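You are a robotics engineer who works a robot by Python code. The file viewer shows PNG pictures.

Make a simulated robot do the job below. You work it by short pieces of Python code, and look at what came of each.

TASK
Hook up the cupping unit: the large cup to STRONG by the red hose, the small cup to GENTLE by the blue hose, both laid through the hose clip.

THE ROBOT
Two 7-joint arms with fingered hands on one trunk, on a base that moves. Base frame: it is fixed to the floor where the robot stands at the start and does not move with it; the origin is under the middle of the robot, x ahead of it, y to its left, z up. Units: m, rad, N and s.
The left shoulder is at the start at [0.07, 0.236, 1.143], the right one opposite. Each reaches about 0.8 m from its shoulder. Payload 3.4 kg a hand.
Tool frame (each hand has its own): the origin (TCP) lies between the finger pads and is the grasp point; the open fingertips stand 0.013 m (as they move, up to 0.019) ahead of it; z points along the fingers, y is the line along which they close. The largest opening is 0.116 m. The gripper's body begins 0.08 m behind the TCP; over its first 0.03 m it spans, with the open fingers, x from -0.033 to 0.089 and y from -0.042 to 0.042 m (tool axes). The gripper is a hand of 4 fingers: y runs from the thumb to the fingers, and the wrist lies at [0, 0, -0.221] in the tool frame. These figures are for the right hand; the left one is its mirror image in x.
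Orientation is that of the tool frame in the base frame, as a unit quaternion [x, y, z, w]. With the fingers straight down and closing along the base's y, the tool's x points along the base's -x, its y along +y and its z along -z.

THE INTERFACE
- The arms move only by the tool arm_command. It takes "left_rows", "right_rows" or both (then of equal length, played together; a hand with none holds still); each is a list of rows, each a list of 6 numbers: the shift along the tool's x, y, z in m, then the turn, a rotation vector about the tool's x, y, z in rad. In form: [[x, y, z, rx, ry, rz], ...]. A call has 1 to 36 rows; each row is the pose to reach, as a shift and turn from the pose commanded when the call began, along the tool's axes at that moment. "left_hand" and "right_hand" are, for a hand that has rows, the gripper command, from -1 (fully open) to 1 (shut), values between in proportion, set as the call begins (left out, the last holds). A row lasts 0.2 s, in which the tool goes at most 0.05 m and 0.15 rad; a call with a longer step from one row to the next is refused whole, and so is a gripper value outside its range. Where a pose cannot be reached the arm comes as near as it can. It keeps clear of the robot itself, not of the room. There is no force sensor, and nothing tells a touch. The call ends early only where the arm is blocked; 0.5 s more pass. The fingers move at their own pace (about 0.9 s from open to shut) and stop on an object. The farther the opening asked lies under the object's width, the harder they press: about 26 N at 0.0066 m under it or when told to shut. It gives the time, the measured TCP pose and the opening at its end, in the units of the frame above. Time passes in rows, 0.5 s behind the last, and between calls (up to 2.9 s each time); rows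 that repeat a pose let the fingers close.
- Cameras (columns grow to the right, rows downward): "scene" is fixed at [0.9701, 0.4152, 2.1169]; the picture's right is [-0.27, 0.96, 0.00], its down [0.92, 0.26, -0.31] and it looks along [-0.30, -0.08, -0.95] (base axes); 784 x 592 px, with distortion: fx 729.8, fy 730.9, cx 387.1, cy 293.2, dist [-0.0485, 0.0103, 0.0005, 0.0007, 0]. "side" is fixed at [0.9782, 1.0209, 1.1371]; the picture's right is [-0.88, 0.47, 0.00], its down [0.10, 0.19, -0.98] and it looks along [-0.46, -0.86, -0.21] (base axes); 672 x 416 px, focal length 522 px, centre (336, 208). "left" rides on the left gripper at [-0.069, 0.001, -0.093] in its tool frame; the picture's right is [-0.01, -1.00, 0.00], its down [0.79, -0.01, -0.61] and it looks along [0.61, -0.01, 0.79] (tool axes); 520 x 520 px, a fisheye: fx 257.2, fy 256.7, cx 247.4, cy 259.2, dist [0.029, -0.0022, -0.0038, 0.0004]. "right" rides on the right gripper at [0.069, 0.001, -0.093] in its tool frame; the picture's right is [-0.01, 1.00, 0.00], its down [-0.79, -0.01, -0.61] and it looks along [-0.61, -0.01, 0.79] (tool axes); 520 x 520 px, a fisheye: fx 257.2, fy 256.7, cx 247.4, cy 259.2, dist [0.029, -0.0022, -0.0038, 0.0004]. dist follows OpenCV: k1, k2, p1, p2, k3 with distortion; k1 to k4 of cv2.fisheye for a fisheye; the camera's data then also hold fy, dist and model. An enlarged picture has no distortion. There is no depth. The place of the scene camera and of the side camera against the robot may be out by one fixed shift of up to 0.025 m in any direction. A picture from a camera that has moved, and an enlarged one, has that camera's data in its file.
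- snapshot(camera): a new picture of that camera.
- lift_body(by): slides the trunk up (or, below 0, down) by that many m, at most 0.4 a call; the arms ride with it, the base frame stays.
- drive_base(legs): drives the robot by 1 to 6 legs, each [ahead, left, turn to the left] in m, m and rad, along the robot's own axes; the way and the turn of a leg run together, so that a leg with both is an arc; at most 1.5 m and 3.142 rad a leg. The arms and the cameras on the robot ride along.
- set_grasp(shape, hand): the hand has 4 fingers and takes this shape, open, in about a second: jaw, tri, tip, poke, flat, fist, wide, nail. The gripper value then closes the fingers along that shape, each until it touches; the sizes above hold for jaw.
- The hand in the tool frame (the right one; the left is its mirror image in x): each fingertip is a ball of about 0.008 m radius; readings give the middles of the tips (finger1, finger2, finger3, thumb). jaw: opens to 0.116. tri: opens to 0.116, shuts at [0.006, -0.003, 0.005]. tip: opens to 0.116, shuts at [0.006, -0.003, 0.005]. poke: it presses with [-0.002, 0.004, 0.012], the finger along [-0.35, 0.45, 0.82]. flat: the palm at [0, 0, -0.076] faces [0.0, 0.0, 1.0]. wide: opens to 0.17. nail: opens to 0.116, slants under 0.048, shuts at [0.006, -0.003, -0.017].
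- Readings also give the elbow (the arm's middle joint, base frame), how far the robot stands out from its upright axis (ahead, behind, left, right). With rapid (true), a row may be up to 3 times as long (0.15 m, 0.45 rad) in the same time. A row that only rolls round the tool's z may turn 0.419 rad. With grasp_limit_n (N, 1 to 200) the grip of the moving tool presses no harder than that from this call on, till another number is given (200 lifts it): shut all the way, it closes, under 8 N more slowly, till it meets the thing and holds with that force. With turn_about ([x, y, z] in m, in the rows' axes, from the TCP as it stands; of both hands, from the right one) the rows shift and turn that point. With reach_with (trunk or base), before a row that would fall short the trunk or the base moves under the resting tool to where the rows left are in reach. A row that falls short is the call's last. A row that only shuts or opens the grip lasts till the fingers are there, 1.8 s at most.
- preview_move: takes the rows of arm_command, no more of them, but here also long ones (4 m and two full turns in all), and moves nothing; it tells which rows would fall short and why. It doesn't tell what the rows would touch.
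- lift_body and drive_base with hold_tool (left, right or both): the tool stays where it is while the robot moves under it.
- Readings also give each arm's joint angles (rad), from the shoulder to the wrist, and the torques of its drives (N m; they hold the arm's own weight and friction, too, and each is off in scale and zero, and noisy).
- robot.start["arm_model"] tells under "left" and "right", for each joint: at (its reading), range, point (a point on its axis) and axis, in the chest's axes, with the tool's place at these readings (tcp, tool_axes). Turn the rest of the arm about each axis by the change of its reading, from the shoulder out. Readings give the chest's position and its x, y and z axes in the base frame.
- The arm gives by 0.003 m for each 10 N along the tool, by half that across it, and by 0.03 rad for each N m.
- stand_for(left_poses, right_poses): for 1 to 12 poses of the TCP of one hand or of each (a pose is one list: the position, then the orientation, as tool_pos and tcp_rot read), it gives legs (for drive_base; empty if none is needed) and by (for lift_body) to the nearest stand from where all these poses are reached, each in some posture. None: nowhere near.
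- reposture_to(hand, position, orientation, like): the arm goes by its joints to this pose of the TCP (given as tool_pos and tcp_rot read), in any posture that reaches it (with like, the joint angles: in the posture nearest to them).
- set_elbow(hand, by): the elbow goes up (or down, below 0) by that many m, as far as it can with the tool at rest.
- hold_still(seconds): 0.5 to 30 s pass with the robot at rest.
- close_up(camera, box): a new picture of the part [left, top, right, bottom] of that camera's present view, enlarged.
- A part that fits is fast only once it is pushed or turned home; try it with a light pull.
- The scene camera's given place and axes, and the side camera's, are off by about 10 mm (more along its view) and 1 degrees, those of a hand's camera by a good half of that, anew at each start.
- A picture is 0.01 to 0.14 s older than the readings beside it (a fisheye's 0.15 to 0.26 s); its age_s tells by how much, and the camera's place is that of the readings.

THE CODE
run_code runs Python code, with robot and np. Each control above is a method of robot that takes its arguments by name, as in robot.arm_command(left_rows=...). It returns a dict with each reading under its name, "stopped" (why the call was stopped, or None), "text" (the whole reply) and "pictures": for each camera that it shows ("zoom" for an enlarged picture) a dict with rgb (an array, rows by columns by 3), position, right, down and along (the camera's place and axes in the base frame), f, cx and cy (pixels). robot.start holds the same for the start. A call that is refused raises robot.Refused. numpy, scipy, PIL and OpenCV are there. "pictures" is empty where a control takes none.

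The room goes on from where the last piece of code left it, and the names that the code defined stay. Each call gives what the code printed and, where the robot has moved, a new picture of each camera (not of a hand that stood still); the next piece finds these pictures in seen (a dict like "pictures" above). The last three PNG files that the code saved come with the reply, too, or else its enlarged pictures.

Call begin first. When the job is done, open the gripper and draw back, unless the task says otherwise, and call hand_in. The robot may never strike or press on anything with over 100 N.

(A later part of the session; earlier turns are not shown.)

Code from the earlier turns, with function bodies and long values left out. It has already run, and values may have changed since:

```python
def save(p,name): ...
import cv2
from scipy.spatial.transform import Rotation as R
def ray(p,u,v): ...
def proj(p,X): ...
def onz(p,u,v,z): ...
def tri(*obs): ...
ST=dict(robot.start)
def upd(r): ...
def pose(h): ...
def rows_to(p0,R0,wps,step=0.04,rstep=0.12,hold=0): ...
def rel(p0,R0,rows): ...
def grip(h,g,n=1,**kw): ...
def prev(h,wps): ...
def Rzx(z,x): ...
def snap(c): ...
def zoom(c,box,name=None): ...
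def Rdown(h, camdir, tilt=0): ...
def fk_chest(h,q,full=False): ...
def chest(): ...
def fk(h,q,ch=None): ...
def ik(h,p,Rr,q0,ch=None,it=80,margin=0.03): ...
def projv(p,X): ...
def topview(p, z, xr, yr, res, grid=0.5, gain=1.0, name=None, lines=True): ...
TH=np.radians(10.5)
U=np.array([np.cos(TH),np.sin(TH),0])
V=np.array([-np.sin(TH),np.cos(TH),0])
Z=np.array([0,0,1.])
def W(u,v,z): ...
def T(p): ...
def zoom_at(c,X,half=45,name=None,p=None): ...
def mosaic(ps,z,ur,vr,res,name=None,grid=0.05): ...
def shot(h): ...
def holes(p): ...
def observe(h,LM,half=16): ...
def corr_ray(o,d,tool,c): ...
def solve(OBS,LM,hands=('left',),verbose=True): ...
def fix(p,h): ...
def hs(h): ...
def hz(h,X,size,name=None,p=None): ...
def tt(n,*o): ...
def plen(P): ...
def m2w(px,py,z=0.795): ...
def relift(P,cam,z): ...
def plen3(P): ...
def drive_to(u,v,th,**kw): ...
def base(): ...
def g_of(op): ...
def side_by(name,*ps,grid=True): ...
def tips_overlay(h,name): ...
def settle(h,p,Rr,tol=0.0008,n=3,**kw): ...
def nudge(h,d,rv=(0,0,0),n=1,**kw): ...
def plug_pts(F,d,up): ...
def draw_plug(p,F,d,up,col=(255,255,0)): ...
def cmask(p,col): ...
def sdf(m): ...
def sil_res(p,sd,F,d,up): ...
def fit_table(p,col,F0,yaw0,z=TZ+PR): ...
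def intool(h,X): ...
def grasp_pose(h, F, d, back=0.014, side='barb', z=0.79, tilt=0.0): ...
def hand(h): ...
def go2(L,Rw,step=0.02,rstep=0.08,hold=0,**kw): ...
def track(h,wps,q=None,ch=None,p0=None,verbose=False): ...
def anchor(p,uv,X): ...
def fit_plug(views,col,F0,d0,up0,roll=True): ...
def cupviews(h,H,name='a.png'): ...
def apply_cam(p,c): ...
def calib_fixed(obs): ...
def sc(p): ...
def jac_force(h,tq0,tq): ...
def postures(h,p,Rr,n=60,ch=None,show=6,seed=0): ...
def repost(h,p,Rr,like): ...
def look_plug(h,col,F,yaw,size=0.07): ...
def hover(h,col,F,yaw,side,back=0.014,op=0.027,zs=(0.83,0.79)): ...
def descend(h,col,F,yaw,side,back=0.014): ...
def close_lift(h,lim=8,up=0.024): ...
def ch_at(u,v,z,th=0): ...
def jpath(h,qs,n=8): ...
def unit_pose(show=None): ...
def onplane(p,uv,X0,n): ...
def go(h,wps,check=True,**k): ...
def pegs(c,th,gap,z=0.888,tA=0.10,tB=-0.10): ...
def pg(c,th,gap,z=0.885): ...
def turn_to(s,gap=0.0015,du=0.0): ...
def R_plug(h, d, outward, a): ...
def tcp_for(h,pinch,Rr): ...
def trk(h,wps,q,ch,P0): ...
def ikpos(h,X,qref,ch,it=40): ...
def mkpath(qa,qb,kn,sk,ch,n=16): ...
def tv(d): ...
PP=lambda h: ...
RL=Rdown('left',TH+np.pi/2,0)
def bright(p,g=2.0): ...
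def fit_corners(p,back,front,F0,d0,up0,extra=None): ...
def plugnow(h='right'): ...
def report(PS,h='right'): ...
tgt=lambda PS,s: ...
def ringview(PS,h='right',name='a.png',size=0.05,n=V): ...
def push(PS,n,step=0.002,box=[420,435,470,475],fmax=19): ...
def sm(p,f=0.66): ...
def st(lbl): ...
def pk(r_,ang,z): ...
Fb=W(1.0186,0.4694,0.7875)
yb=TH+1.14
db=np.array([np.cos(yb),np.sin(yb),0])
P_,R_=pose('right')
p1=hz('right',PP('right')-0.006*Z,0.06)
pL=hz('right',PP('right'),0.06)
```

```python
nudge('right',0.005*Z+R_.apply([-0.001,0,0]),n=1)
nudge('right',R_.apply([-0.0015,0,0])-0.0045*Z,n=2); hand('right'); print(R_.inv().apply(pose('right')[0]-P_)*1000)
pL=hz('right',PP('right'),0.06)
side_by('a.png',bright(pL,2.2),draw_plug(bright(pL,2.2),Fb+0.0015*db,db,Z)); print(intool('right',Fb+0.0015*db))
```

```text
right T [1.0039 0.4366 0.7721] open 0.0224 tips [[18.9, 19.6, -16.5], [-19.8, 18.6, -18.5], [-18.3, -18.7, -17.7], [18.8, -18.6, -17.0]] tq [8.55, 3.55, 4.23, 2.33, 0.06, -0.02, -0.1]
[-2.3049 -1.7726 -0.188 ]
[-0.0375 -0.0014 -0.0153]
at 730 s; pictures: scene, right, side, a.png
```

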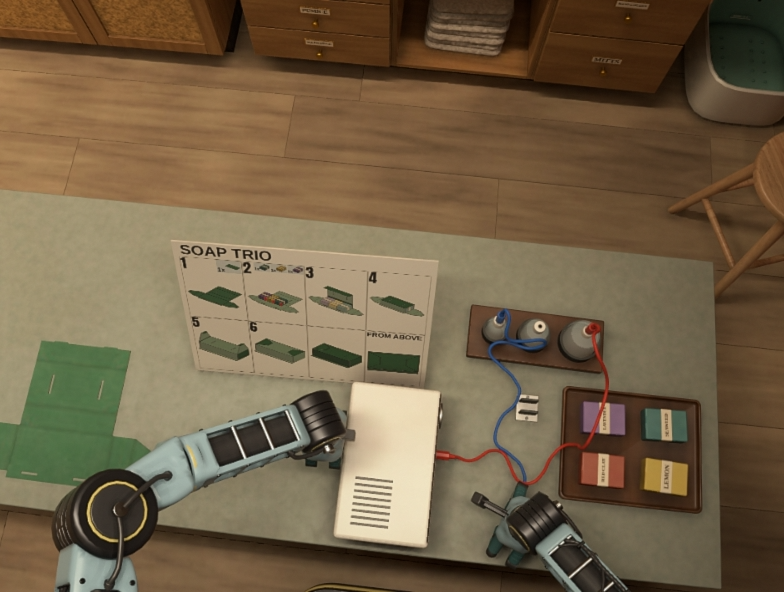

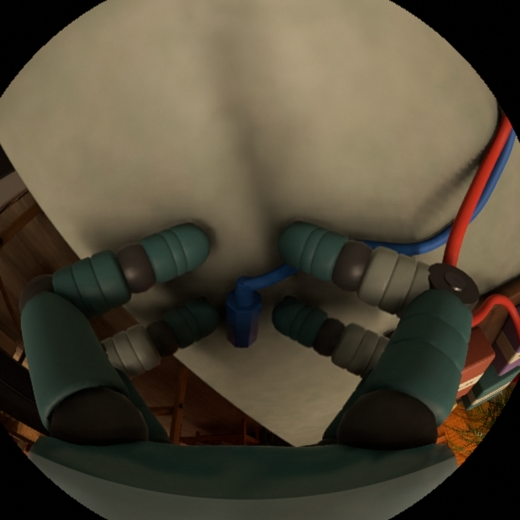

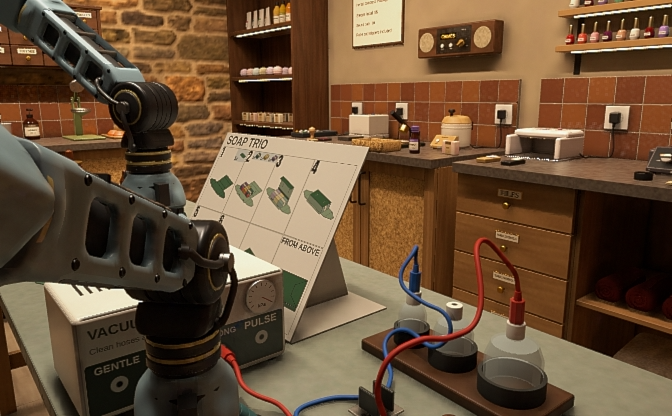

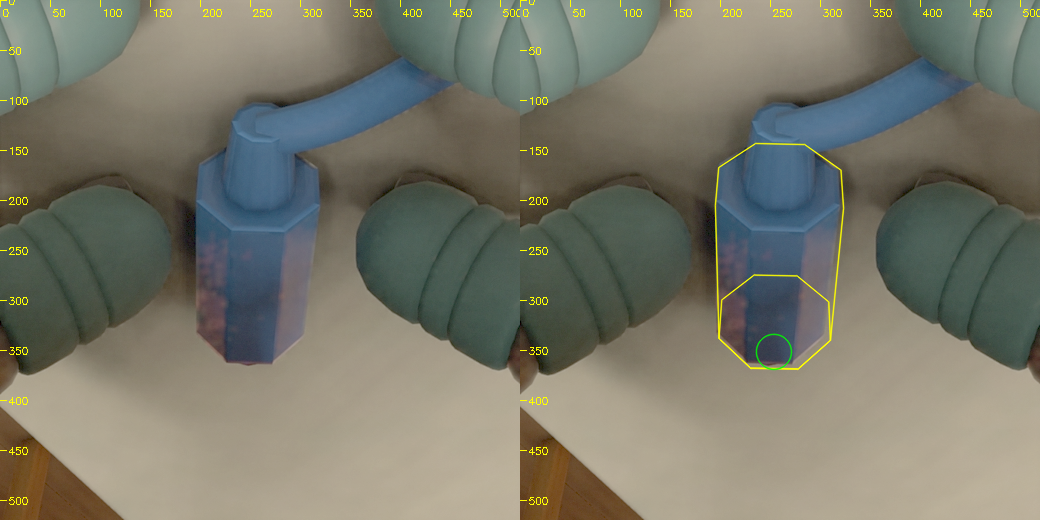

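```python
grip('right',1.0,6,grasp_limit_n=8); hand('right')
p1=hz('right',PP('right'),0.06); nudge('right',0.024*Z,n=3); hand('right'); p2=hz('right',PP('right'),0.06)
side_by('a.png',bright(p1,2.0),bright(p2,2.0))
```

```text
right T [1.0036 0.4348 0.7714] open 0.0031 tips [[19.3, 6.7, -19.0], [-18.5, 12.5, -17.7], [-18.6, -12.9, -17.4], [18.6, -5.6, -18.3]] tq [9.11, 3.05, 4.43, 2.58, 0.04, 0.01, -0.08]
right T [1.0041 0.4356 0.7956] open 0.003 tips [[19.3, 6.7, -19.0], [-18.5, 12.5, -17.7], [-18.6, -12.9, -17.4], [18.6, -5.6, -18.3]] tq [9.38, 3.71, 4.57, 3.12, 0.15, -0.09, -0.07]
at 732 s; pictures: scene, right, side, a.png
```

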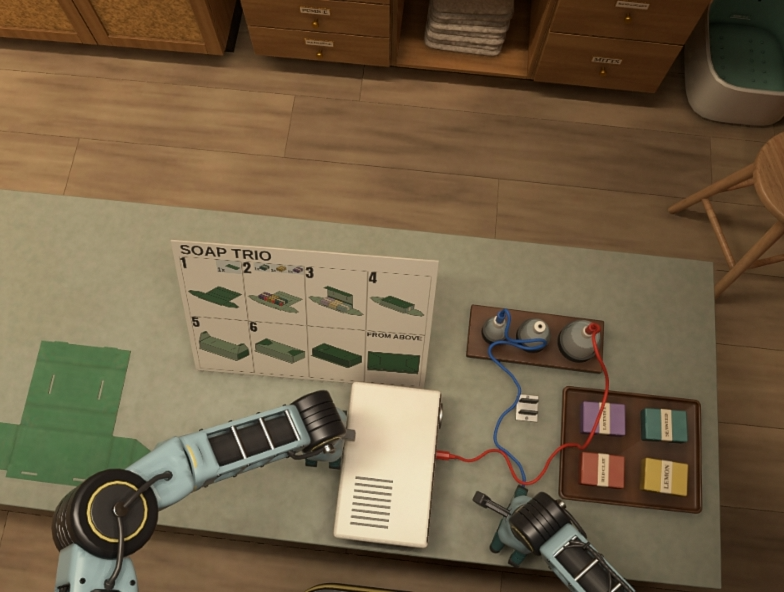

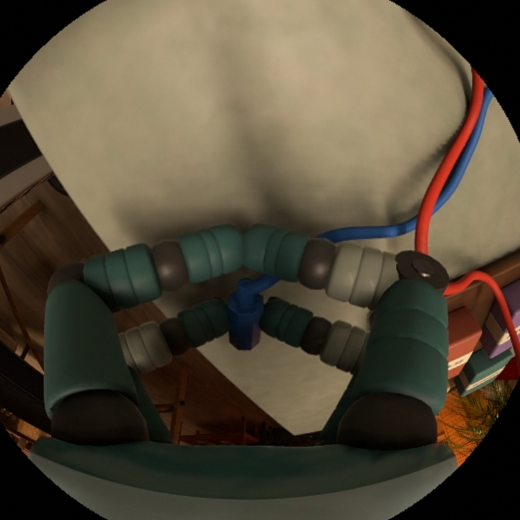

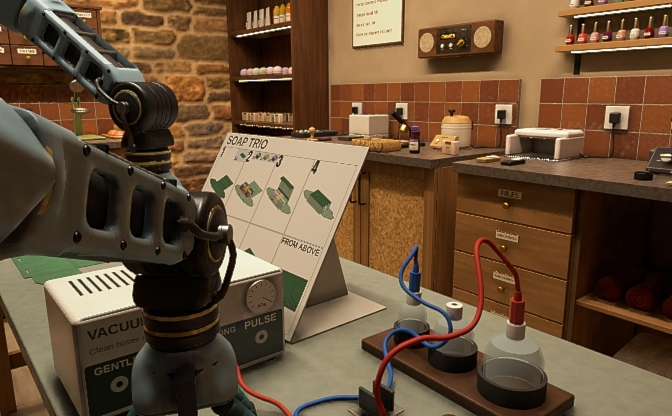

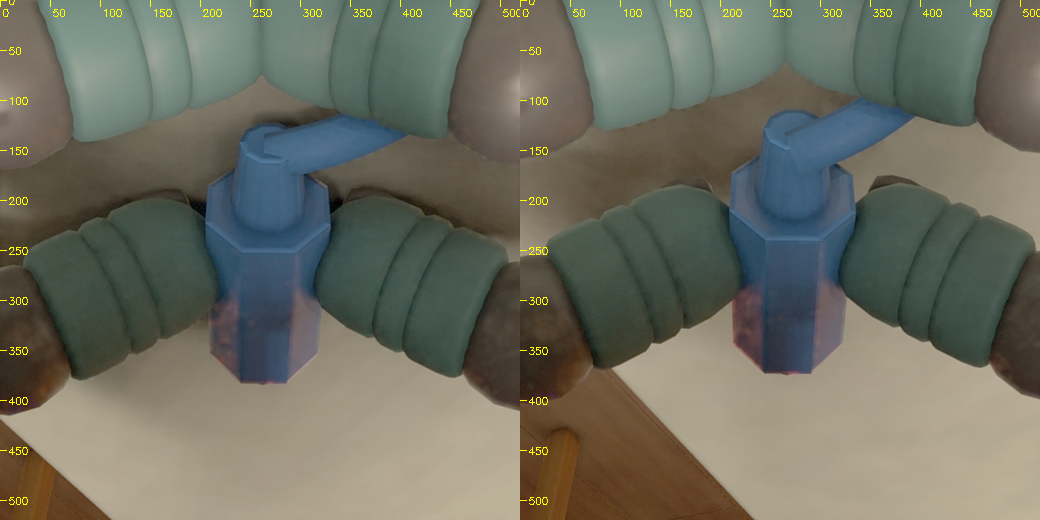

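```python
Pl_,Rl_=pose('left')
go('left',[(Pl_-0.01*V,RL),(W(1.012,0.099,0.885),RL),(W(1.012,0.106,0.885),RL)],step=0.02)
P_,R_=pose('right')
c0=P_.copy(); c0[2]=0.865
go('right',[(c0,R_)],step=0.02)
c1=W(1.02,0.40,0.865); tot=(TH+1.5*np.pi)-yb
w=[(c0+(c1-c0)*s,Rdown('right',yb+tot*s,0)) for s in np.linspace(0.125,1,8)]
track('right',w)
go('right',w[:4],step=0.02,rstep=0.1); p1=hz('right',PP('right'),0.16)
go('right',w[4:],step=0.02,rstep=0.1); p2=hz('right',PP('right'),0.16); hand('right')
side_by('a.png',bright(p1,1.6),bright(p2,1.6))
```

```text
left at T [1.0137 0.1055 0.8859] err [ 1.7 -0.5  0.9] rot err 0.002 open 0.0038 q [1.496, 0.45, -2.217, 1.789, -1.833, 0.93, 1.454]
right at T [1.0027 0.4381 0.8657] err [-1.4  2.6  0.7] rot err 0.0 open 0.003 q [0.531, 0.878, -1.08, 1.792, 0.887, -1.354, 1.211]
[ 0.94  0.86 -1.62  1.83  1.01 -1.2  -2.06] worst 0.0 maxstep 0.07 min|q6| 1.2 elbow [1.17 0.63 1.21] wrist [1.02 0.4  1.09]
right at T [1.0131 0.4162 0.8632] err [ 1.1 -1.5 -1.8] rot err 0.003 open 0.003 q [0.723, 0.895, -1.347, 1.824, 0.944, -1.271, -0.393]
right at T [1.0205 0.4003 0.8662] err [0.5 0.3 1.2] rot err 0.001 open 0.003 q [0.925, 0.878, -1.6, 1.854, 0.997, -1.201, -2.054]
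right T [1.0205 0.4003 0.8662] open 0.003 tips [[19.3, 6.7, -19.0], [-18.5, 12.5, -17.7], [-18.6, -12.9, -17.4], [18.6, -5.6, -18.3]] tq [9.74, 2.42, 5.06, 2.26, 0.04, 0.01, -0.09]
at 745 s; pictures: scene, right, left, side, a.png
```

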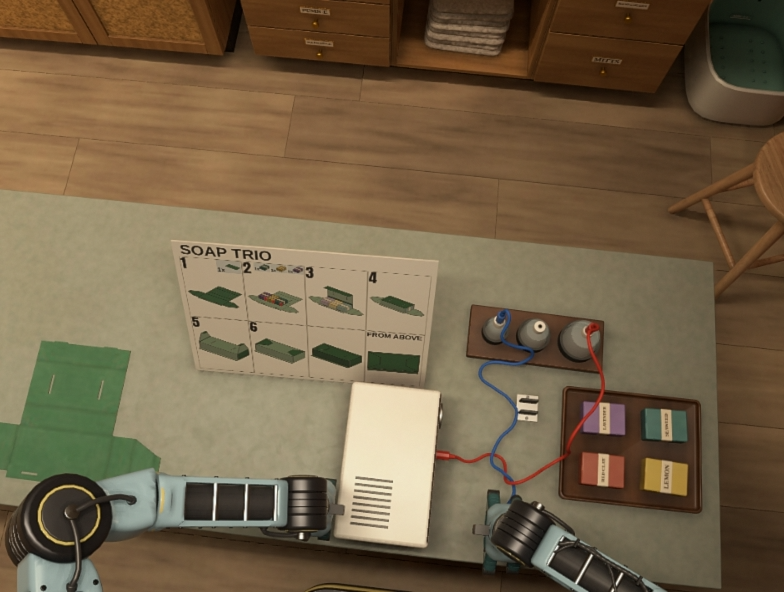

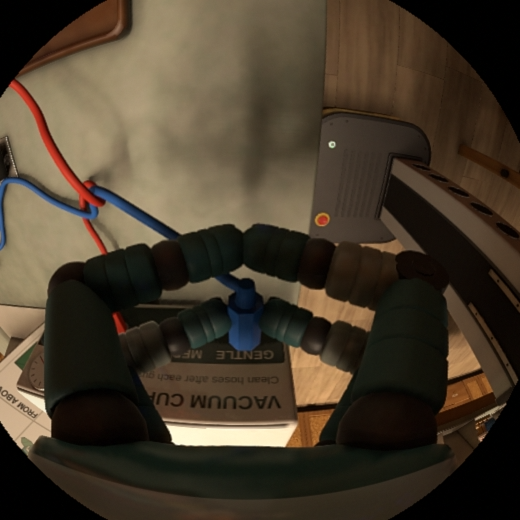

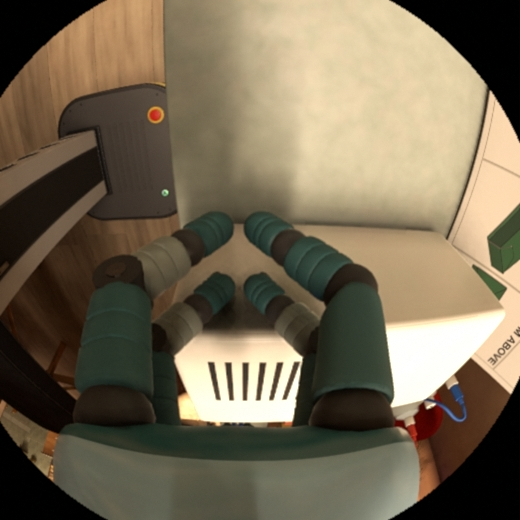

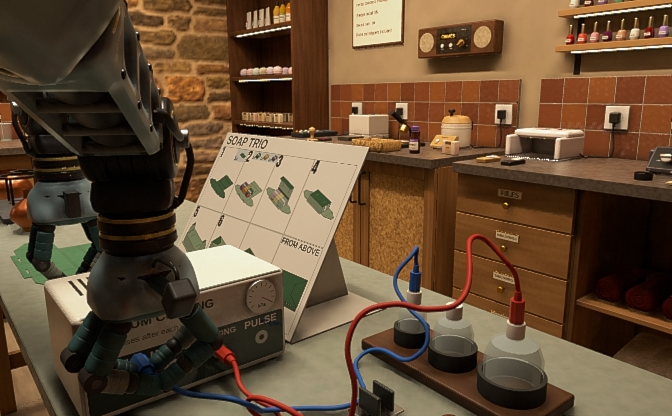

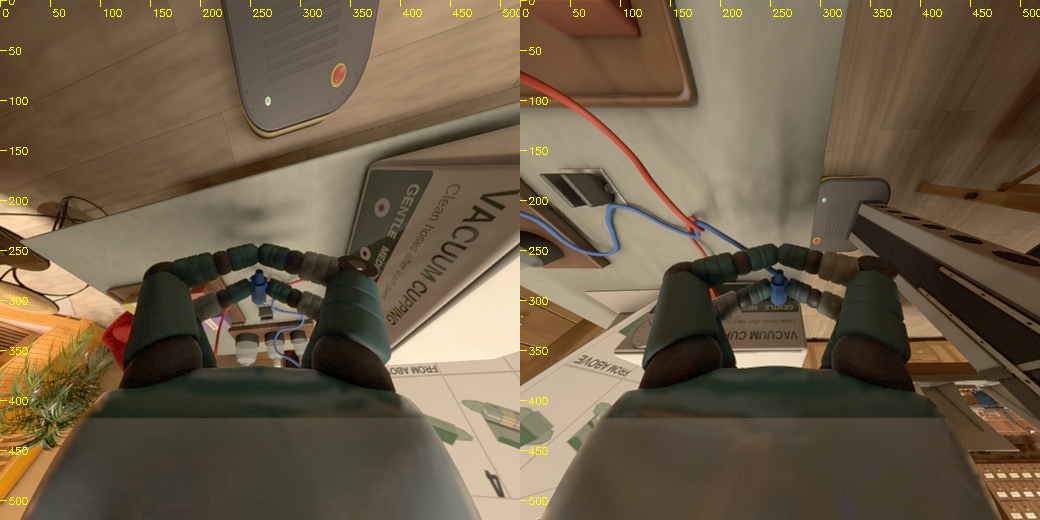

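```python
p1=hz('right',W(0.91,0.41,0.80),0.12); p2=zoom('scene',[465,430,565,510]); 
side_by('a.png',bright(p1,1.3),p2); side_by('b.png',zoom('side',[190,340,330,416]))
```

```text
at 745 s; pictures: a.png, b.png
```

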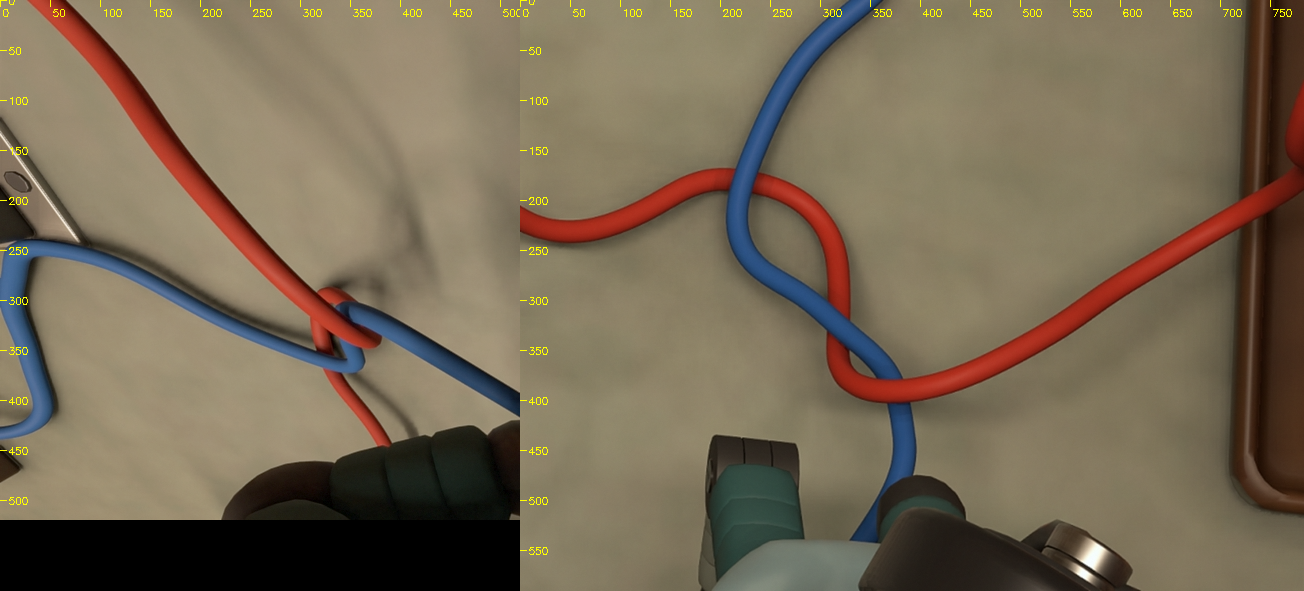

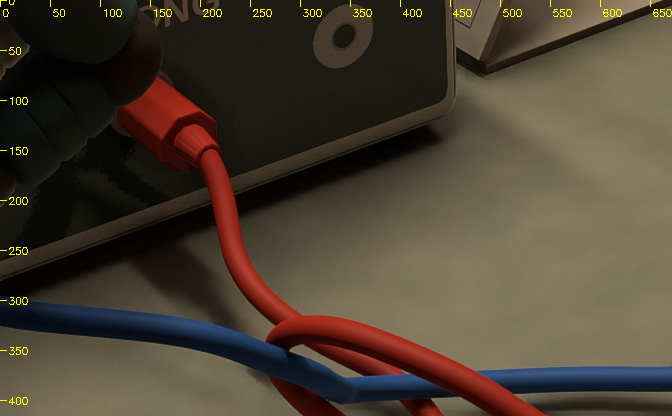

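```python
PG=W(1.0168,0.2885,0.8255)
Ft=np.array([-0.0372,0,-0.017]); dt=np.array([-1.,0,0]); ut=np.array([0,0,-1.])
Rins=R.align_vectors([-V,Z],[dt,ut],weights=[10,1])[0]
pt,_=tgt(PG,0.035)
go('right',[(pt+0.02*U,Rins)],step=0.02,hold=1); pA=hz('right',PG,0.06)
go('right',[(pt-0.015*U,Rins)],step=0.02,hold=1); pB=hz('right',PG,0.06)
go('right',[(pt,Rins)],step=0.02,hold=1); pE=hz('right',PP('right')-0.004*V,0.05); ps1=sc(zoom('scene',[410,490,480,550]))
side_by('a.png',bright(pA),bright(pB),bright(pE)); side_by('b.png',ps1)
```

```text
right at T [1.0369 0.3698 0.8079] err [ 0.1 -0.9 -0.6] rot err 0.002 open 0.003 q [0.826, 0.726, -1.648, 1.695, 0.89, -1.119, -1.99]
right at T [1.0022 0.3719 0.8087] err [0.4 1.2 0.2] rot err 0.002 open 0.003 q [0.88, 0.674, -1.642, 1.574, 0.976, -1.103, -2.079]
right at T [1.0172 0.3705 0.8087] err [ 0.4 -0.2  0.2] rot err 0.001 open 0.003 q [0.866, 0.698, -1.653, 1.63, 0.942, -1.107, -2.035]
at 752 s; pictures: scene, right, side, a.png, b.png
```

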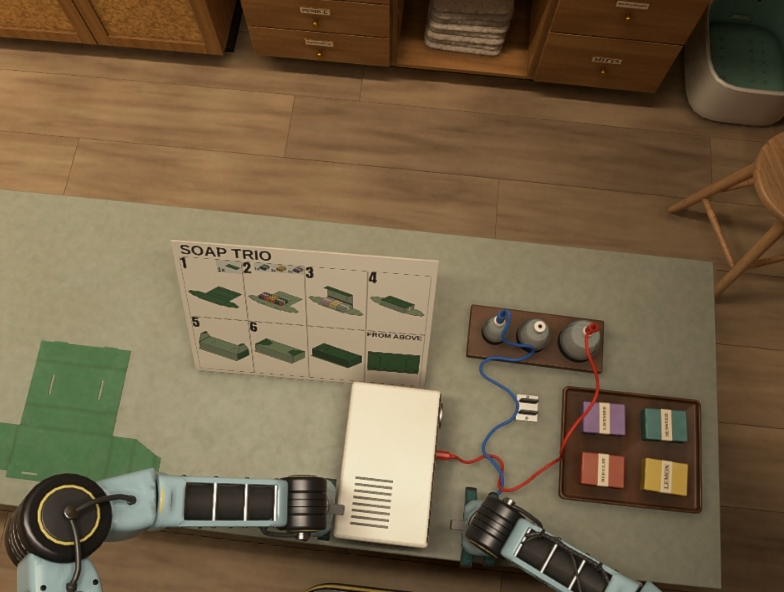

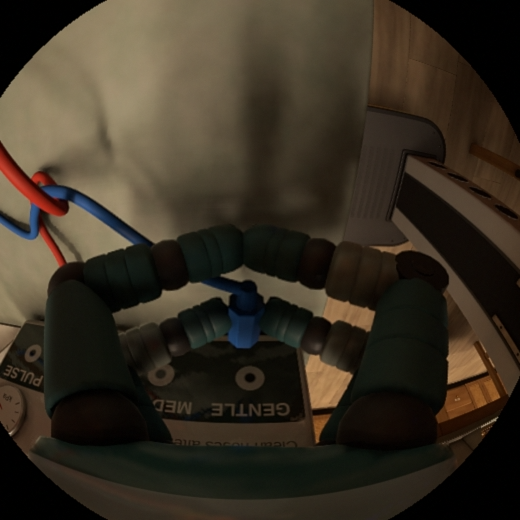

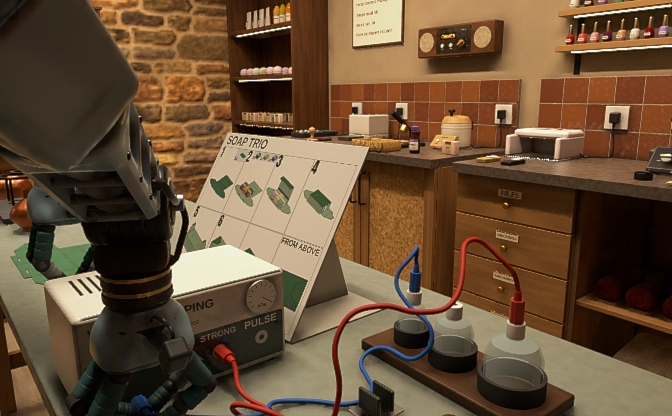

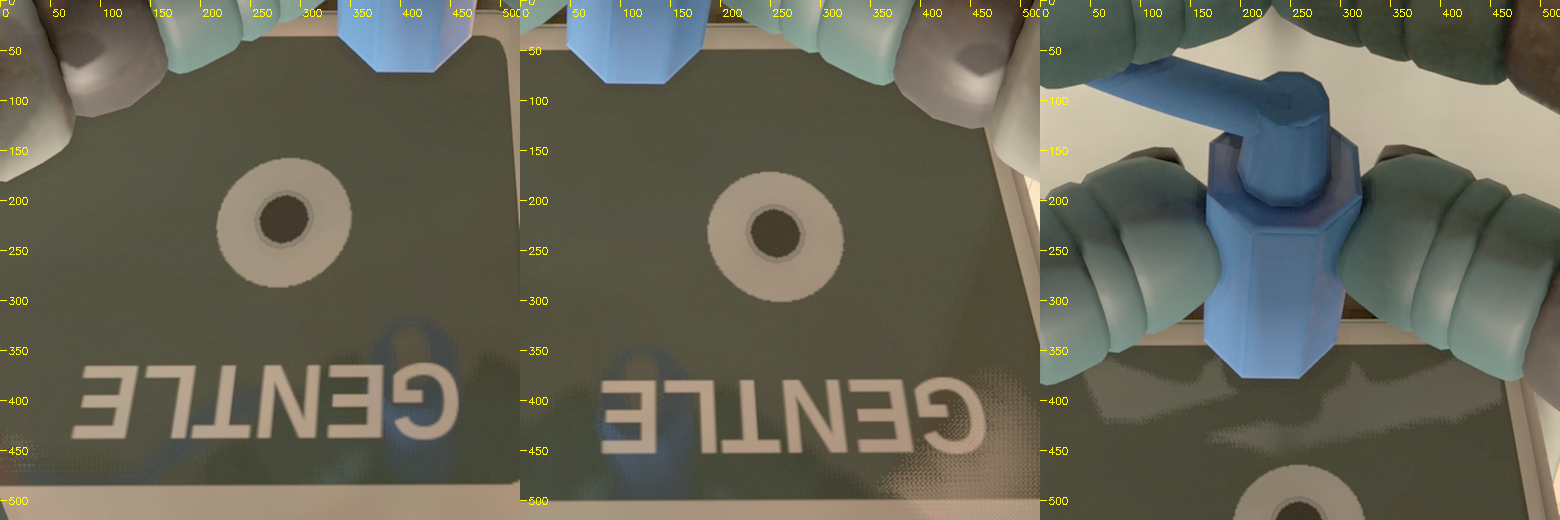

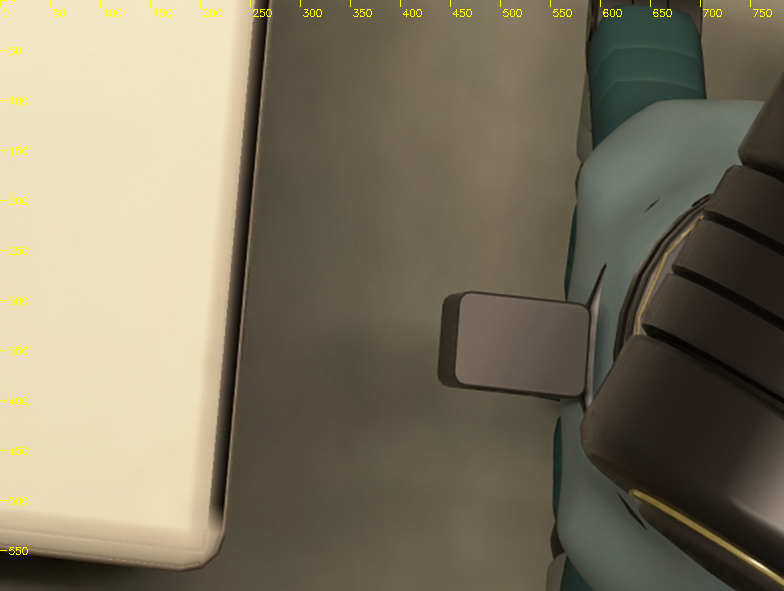

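```python
X=tt('gentle',(pA,284,219),(pB,256,233))
for p,uv in ((pA,(284,219)),(pB,(256,233))): print(T(onplane(p,uv,PG,V)))
def campose_tool(p,h='right'):
    # tool pose that belongs to this picture's camera place
    Rc=np.array([p['right'],p['down'],p['along']]).T
    return Rc
P_,R_=pose('right')
F1,d1,u1=fit_corners(pE,[(169,145),(166,199),(212,232),(275,233),(322,202),(321,147)],[(164,343),(203,378),(258,378),(296,345)],P_+R_.apply(Ft),R_.apply(dt),R_.apply(ut))
print(T(F1),tv(d1),tv(u1)); print('tool',intool('right',F1)*1000,R_.inv().apply(d1))
print('cam in tool',intool('right',pE['position'])*1000,R_.inv().apply(pE['along']),R_.inv().apply(pE['right']))
side_by('a.png',draw_plug(bright(pE),F1,d1,u1))
```

```text
gentle [1.0178 0.2879 0.8247] [0.7557 0.7557]
[1.0179 0.2885 0.8242]
[1.0177 0.2885 0.8258]
res [ 13.2   0.6  13.    0.8 -42.    0.8  13.6  -3.4   1.1   4.4   2.   -1.    0.9   2.4   3.3   0.5  -0.8  -5.9  -4.2   0.7]
[1.0154 0.329  0.8216] [-0.02 -1.   -0.06] [ 0.02 -0.06  1.  ]
tool [-41.5105  -1.751  -12.8589] [-0.9979 -0.0184  0.0618]
cam in tool [ 65.3248  -0.224  -90.6969] [-0.6006 -0.0047  0.7995] [-0.0116  0.9999 -0.0029]
at 752 s; pictures: a.png
```

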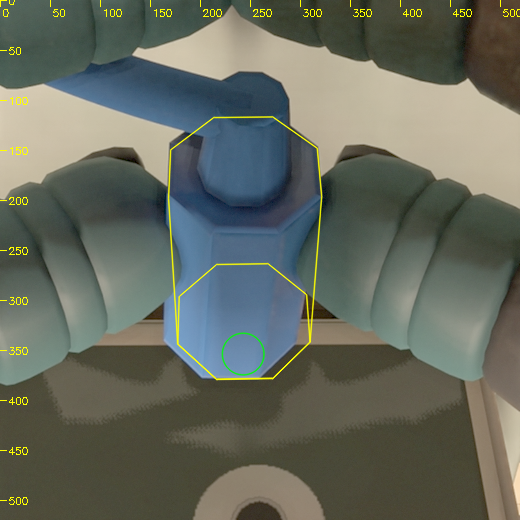

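```python
bk=[(169,145),(166,199),(212,232),(275,233),(322,202),(321,147)]; fr=[(164,343),(203,378),(258,378),(296,345)]
F1,d1,u1=fit_corners(pE,bk,fr,F1-0.0012*U,d1-0.04*U,u1)
print(T(F1),tv(d1),tv(u1)); print('tool',intool('right',F1)*1000,R_.inv().apply(d1))
side_by('a.png',draw_plug(bright(pE),F1,d1,u1))
F2,d2,u2=fit_corners(pE,bk,fr,F1,d1,u1,extra=lambda F,d,up:[ (intool('right',F-0.018*d)[2]+0.0165)*1000*5])
print('tool',intool('right',F2)*1000,R_.inv().apply(d2))
side_by('b.png',zoom('side',[80,340,200,416]))
```

```text
res [-0.4 -1.7 -0.8  0.6  1.1  1.7  1.3 -0.8  0.1  0.3  0.4 -4.2 -0.5  1.7  2.8  2.5 -0.5 -2.9 -3.4  2.8]
[1.014  0.3303 0.8224] [-0.07 -1.   -0.07] [ 0.01 -0.07  1.  ]
tool [-40.2898  -3.1446 -13.7098] [-0.9967 -0.0718  0.0678]
res [-1.3 -1.7 -1.2  1.2  1.4  2.3  2.1 -0.9 -1.  -0.8 -0.8 -4.2 -1.   2.6  3.4  3.4  0.7 -2.9 -2.2  1.7  2.5]
tool [-38.9734  -3.1118 -14.6028] [-0.996  -0.0714  0.0776]
at 753 s; pictures: a.png, b.png
```

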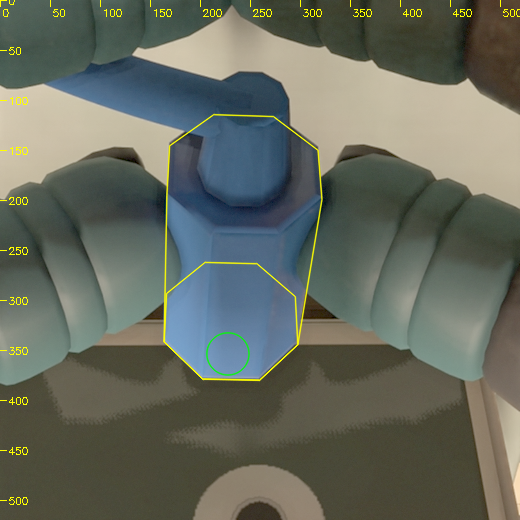

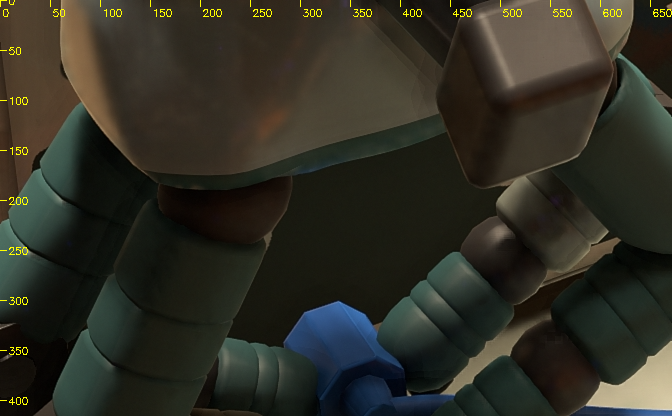

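```python
PG=W(1.0178,0.2882,0.825)
Ft=intool('right',F2); dt=R_.inv().apply(d2); ut=R_.inv().apply(u2)
Rins=Rdown('right',TH+1.5*np.pi,0.085)
tgt2=lambda PS,s:(PS+V*s-Rins.apply(Ft+0.010*dt),Rins)
tqL=np.array(ST['left_joint torques'])
nudge('left',0.002*V); hand('left')
pl=hz('left',W(1.012,0.135,0.885),0.14)
go('right',[tgt2(PG,0.018)],step=0.01,hold=1); report(PG)
go('right',[tgt2(PG,0.008)],step=0.005,hold=1); report(PG)
pH=ringview(PG,size=0.06); side_by('b.png',pl,sm(sc(zoom('scene',[410,490,480,550]))))
```

```text
left T [1.0138 0.1055 0.8854] open 0.0038 tips [[-19.1, 10.2, 4.6], [19.0, 10.5, 4.2], [19.0, -10.0, 5.5], [-17.9, -10.0, 5.2]] tq [17.19, -0.35, 4.99, 0.21, 0.22, 0.09, 0.0]
right at T [1.0218 0.3534 0.8076] err [ 0.2 -0.4  0.5] rot err 0.007 open 0.003 q [0.838, 0.709, -1.637, 1.644, 0.956, -1.031, -2.049]
tip-port mm [ 0.1 17.7  0.7] dir [-0.07 -1.    0.01] TCP [1.0218 0.3534 0.8076]
right at T [1.0211 0.3437 0.8075] err [-0.5 -0.1  0.4] rot err 0.007 open 0.003 q [0.841, 0.681, -1.634, 1.628, 0.967, -1.045, -2.051]
tip-port mm [-0.3  7.9  0.5] dir [-0.07 -1.    0.01] TCP [1.0211 0.3437 0.8075]
at 756 s; pictures: scene, right, side, a.png, b.png
```

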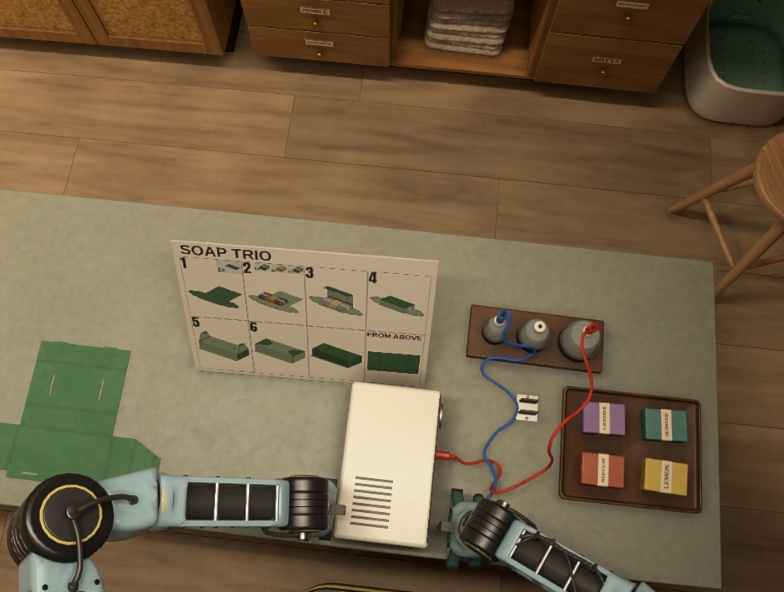

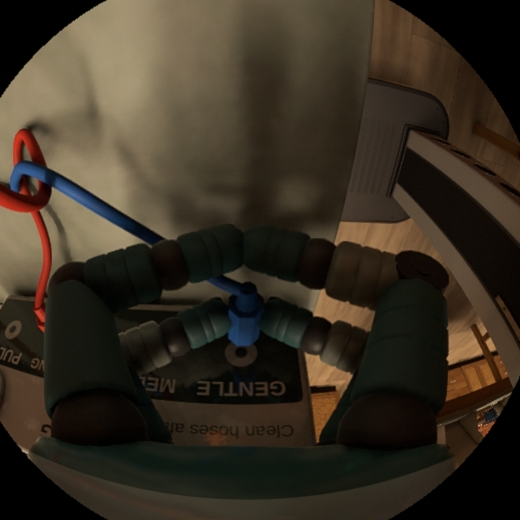

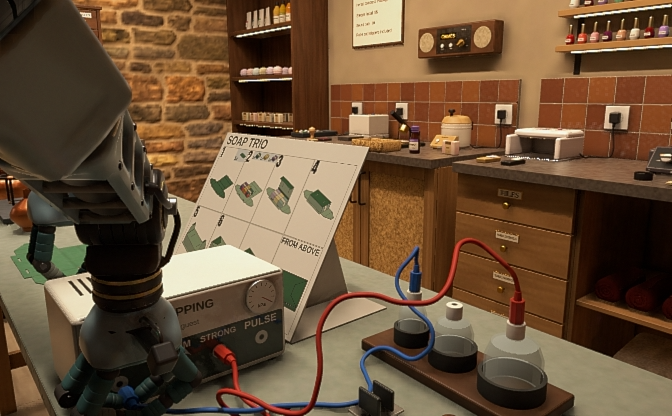

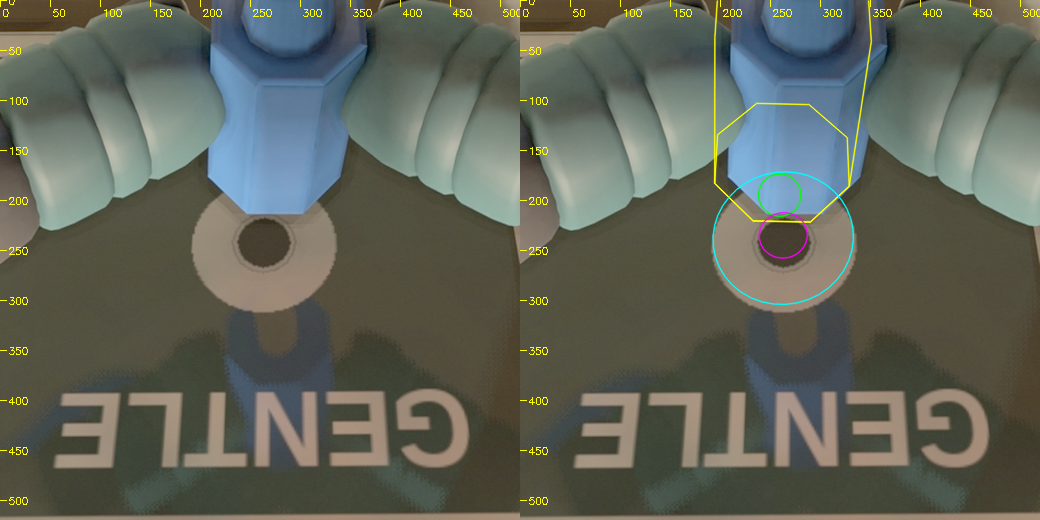

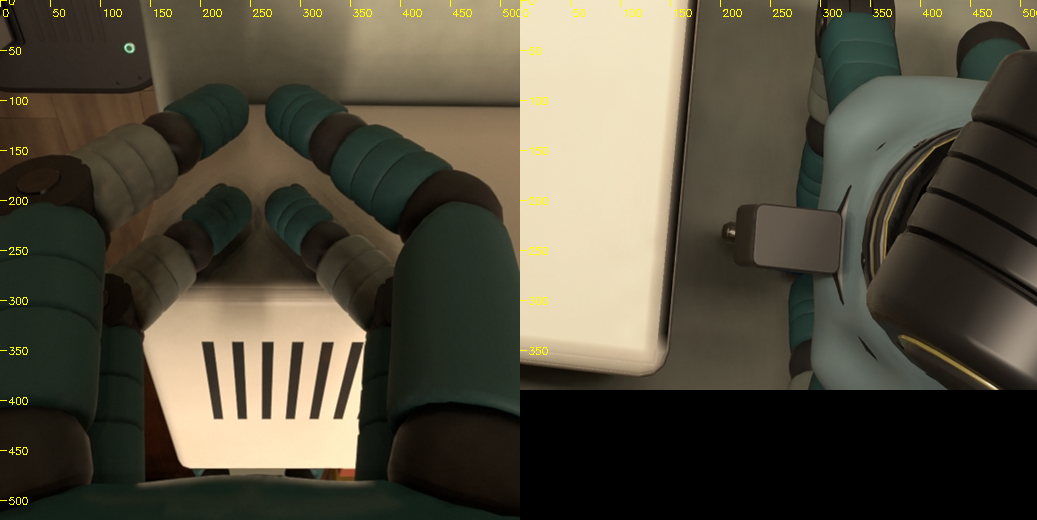

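```python
im=np.asarray(pH['rgb']).astype(float); crop=im[140:440,150:400]
e=np.clip((crop-np.percentile(crop,2))*5,0,255).astype('uint8'); e=cv2.resize(e,None,fx=2.5,fy=2.5,interpolation=cv2.INTER_CUBIC)
q=dict(pH); q['rgb']=e; side_by('a.png',q)
def mirror_tri(p,uv,uvm,X0,n):
    o1,d1_=ray(p,*uv); o2,d2_=ray(p,*uvm); o2=o2-2*((o2-X0)@n)*n; d2_=d2_-2*(d2_@n)*n
    A=np.zeros((3,3)); b=np.zeros(3)
    for o,d in ((o1,d1_),(o2,d2_)):
        M=np.eye(3)-np.outer(d,d); A+=M; b+=M@o
    X=np.linalg.solve(A,b); return X,np.linalg.norm(np.cross(X-o1,d1_))
Hole=onplane(pH,(264,242),PG,V); print(T(Hole))
X,e_=mirror_tri(pH,(275,214),(279,385),Hole,V); print((T(X)-T(Hole))*1000,e_)
```

```text
[1.018  0.2882 0.826 ]
[ 1.649  22.0892  8.4103] 0.00010657526260084255
at 756 s; pictures: a.png
```

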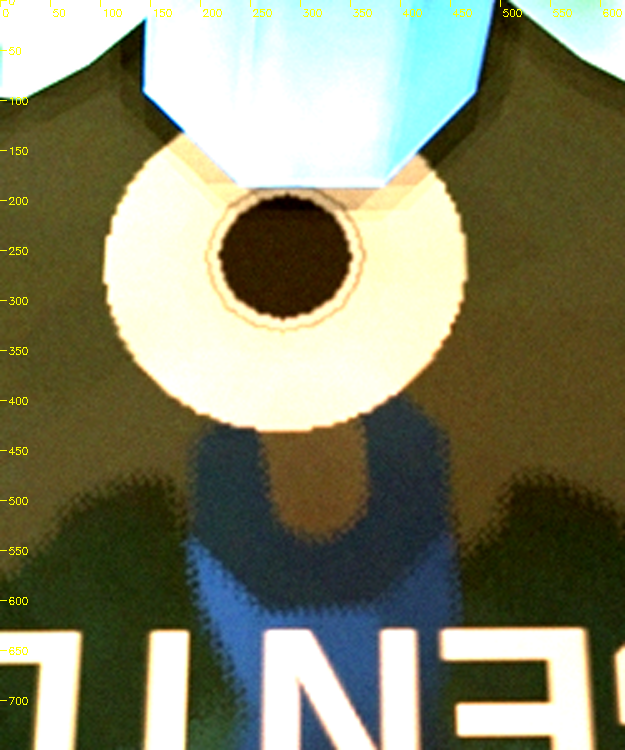

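```python
nudge('left',0.0025*V); hand('left')
tq0=np.array(ST['right_joint torques']); tqL=np.array(ST['left_joint torques'])
nudge('right',-0.008*V-0.001*U-0.0008*Z,n=2); report(PG); upd(robot.hold_still(seconds=0.5)); report(PG)
pH=ringview(PG,size=0.06)
def enh(p,box=(150,140,400,440),name='b.png'):
    im=np.asarray(p['rgb']).astype(float); crop=im[box[1]:box[3],box[0]:box[2]]
    e=np.clip((crop-np.percentile(crop,2))*4,0,255).astype('uint8'); e=cv2.resize(e,None,fx=2,fy=2,interpolation=cv2.INTER_CUBIC)
    q=dict(p); q['rgb']=e; side_by(name,q)
enh(pH); print(jac_force('right',tq0,ST['right_joint torques']))
```

```text
left T [1.0132 0.1098 0.8845] open 0.0038 tips [[-19.1, 10.2, 4.6], [19.0, 10.5, 4.2], [19.0, -10.0, 5.5], [-17.9, -10.0, 5.2]] tq [15.96, -1.23, 6.07, 0.06, 0.14, -0.51, 0.01]
tip-port mm [-0.2  0.8 -2.3] dir [-0.07 -1.    0.01] TCP [1.0213 0.3366 0.8048]
tip-port mm [-0.2  0.6 -2.2] dir [-0.07 -1.    0.01] TCP [1.0213 0.3364 0.8049]
[-0.0002  0.1421  0.4465]
at 759 s; pictures: scene, right, side, a.png, b.png
```

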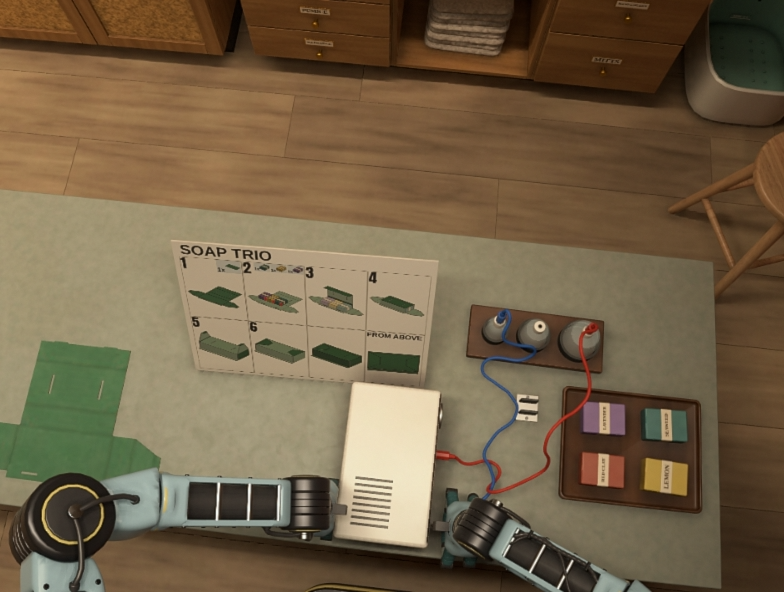

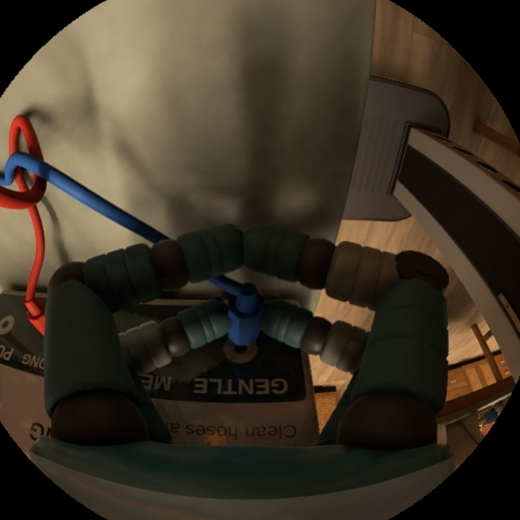

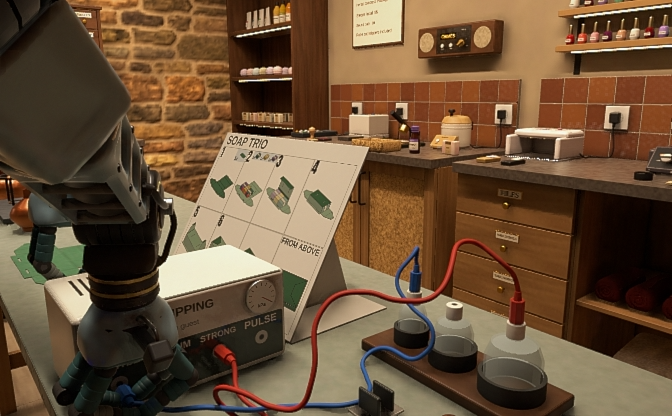

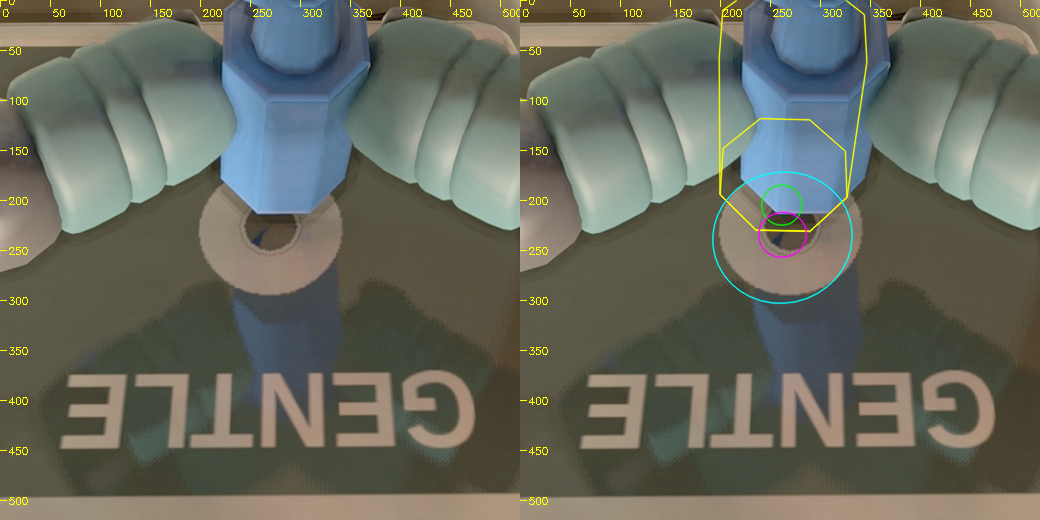

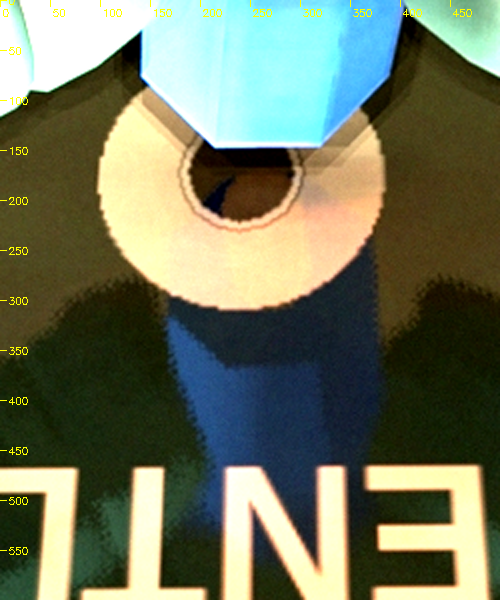

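```python
Hole=onplane(pH,(270.5,227),PG,V); print(T(Hole))
X,e_=mirror_tri(pH,(284,213),(285.5,322.5),Hole,V); print((T(X)-T(Hole))*1000-[0.7,10,7.5],e_)
```

```text
[1.0189 0.2882 0.8241]
[ 1.1231  3.9451 -1.6382] 0.00013016779816611403
at 759 s; pictures: none, as the robot has not moved
```

```python
nudge('right',-0.001*V-0.0012*U+0.0014*Z,n=1); report(PG); upd(robot.hold_still(seconds=0.5)); report(PG)
pH=ringview(PG,size=0.06); enh(pH); print(jac_force('right',tq0,ST['right_joint torques']))
```

```text
tip-port mm [-1.4 -1.3 -0.2] dir [-0.07 -1.    0.01] TCP [1.0201 0.3345 0.8069]
tip-port mm [-1.5 -1.5 -0.1] dir [-0.07 -1.    0.01] TCP [1.02   0.3343 0.807 ]
[0.0012 0.403  0.212 ]
at 760 s; pictures: scene, side, a.png, b.png
```

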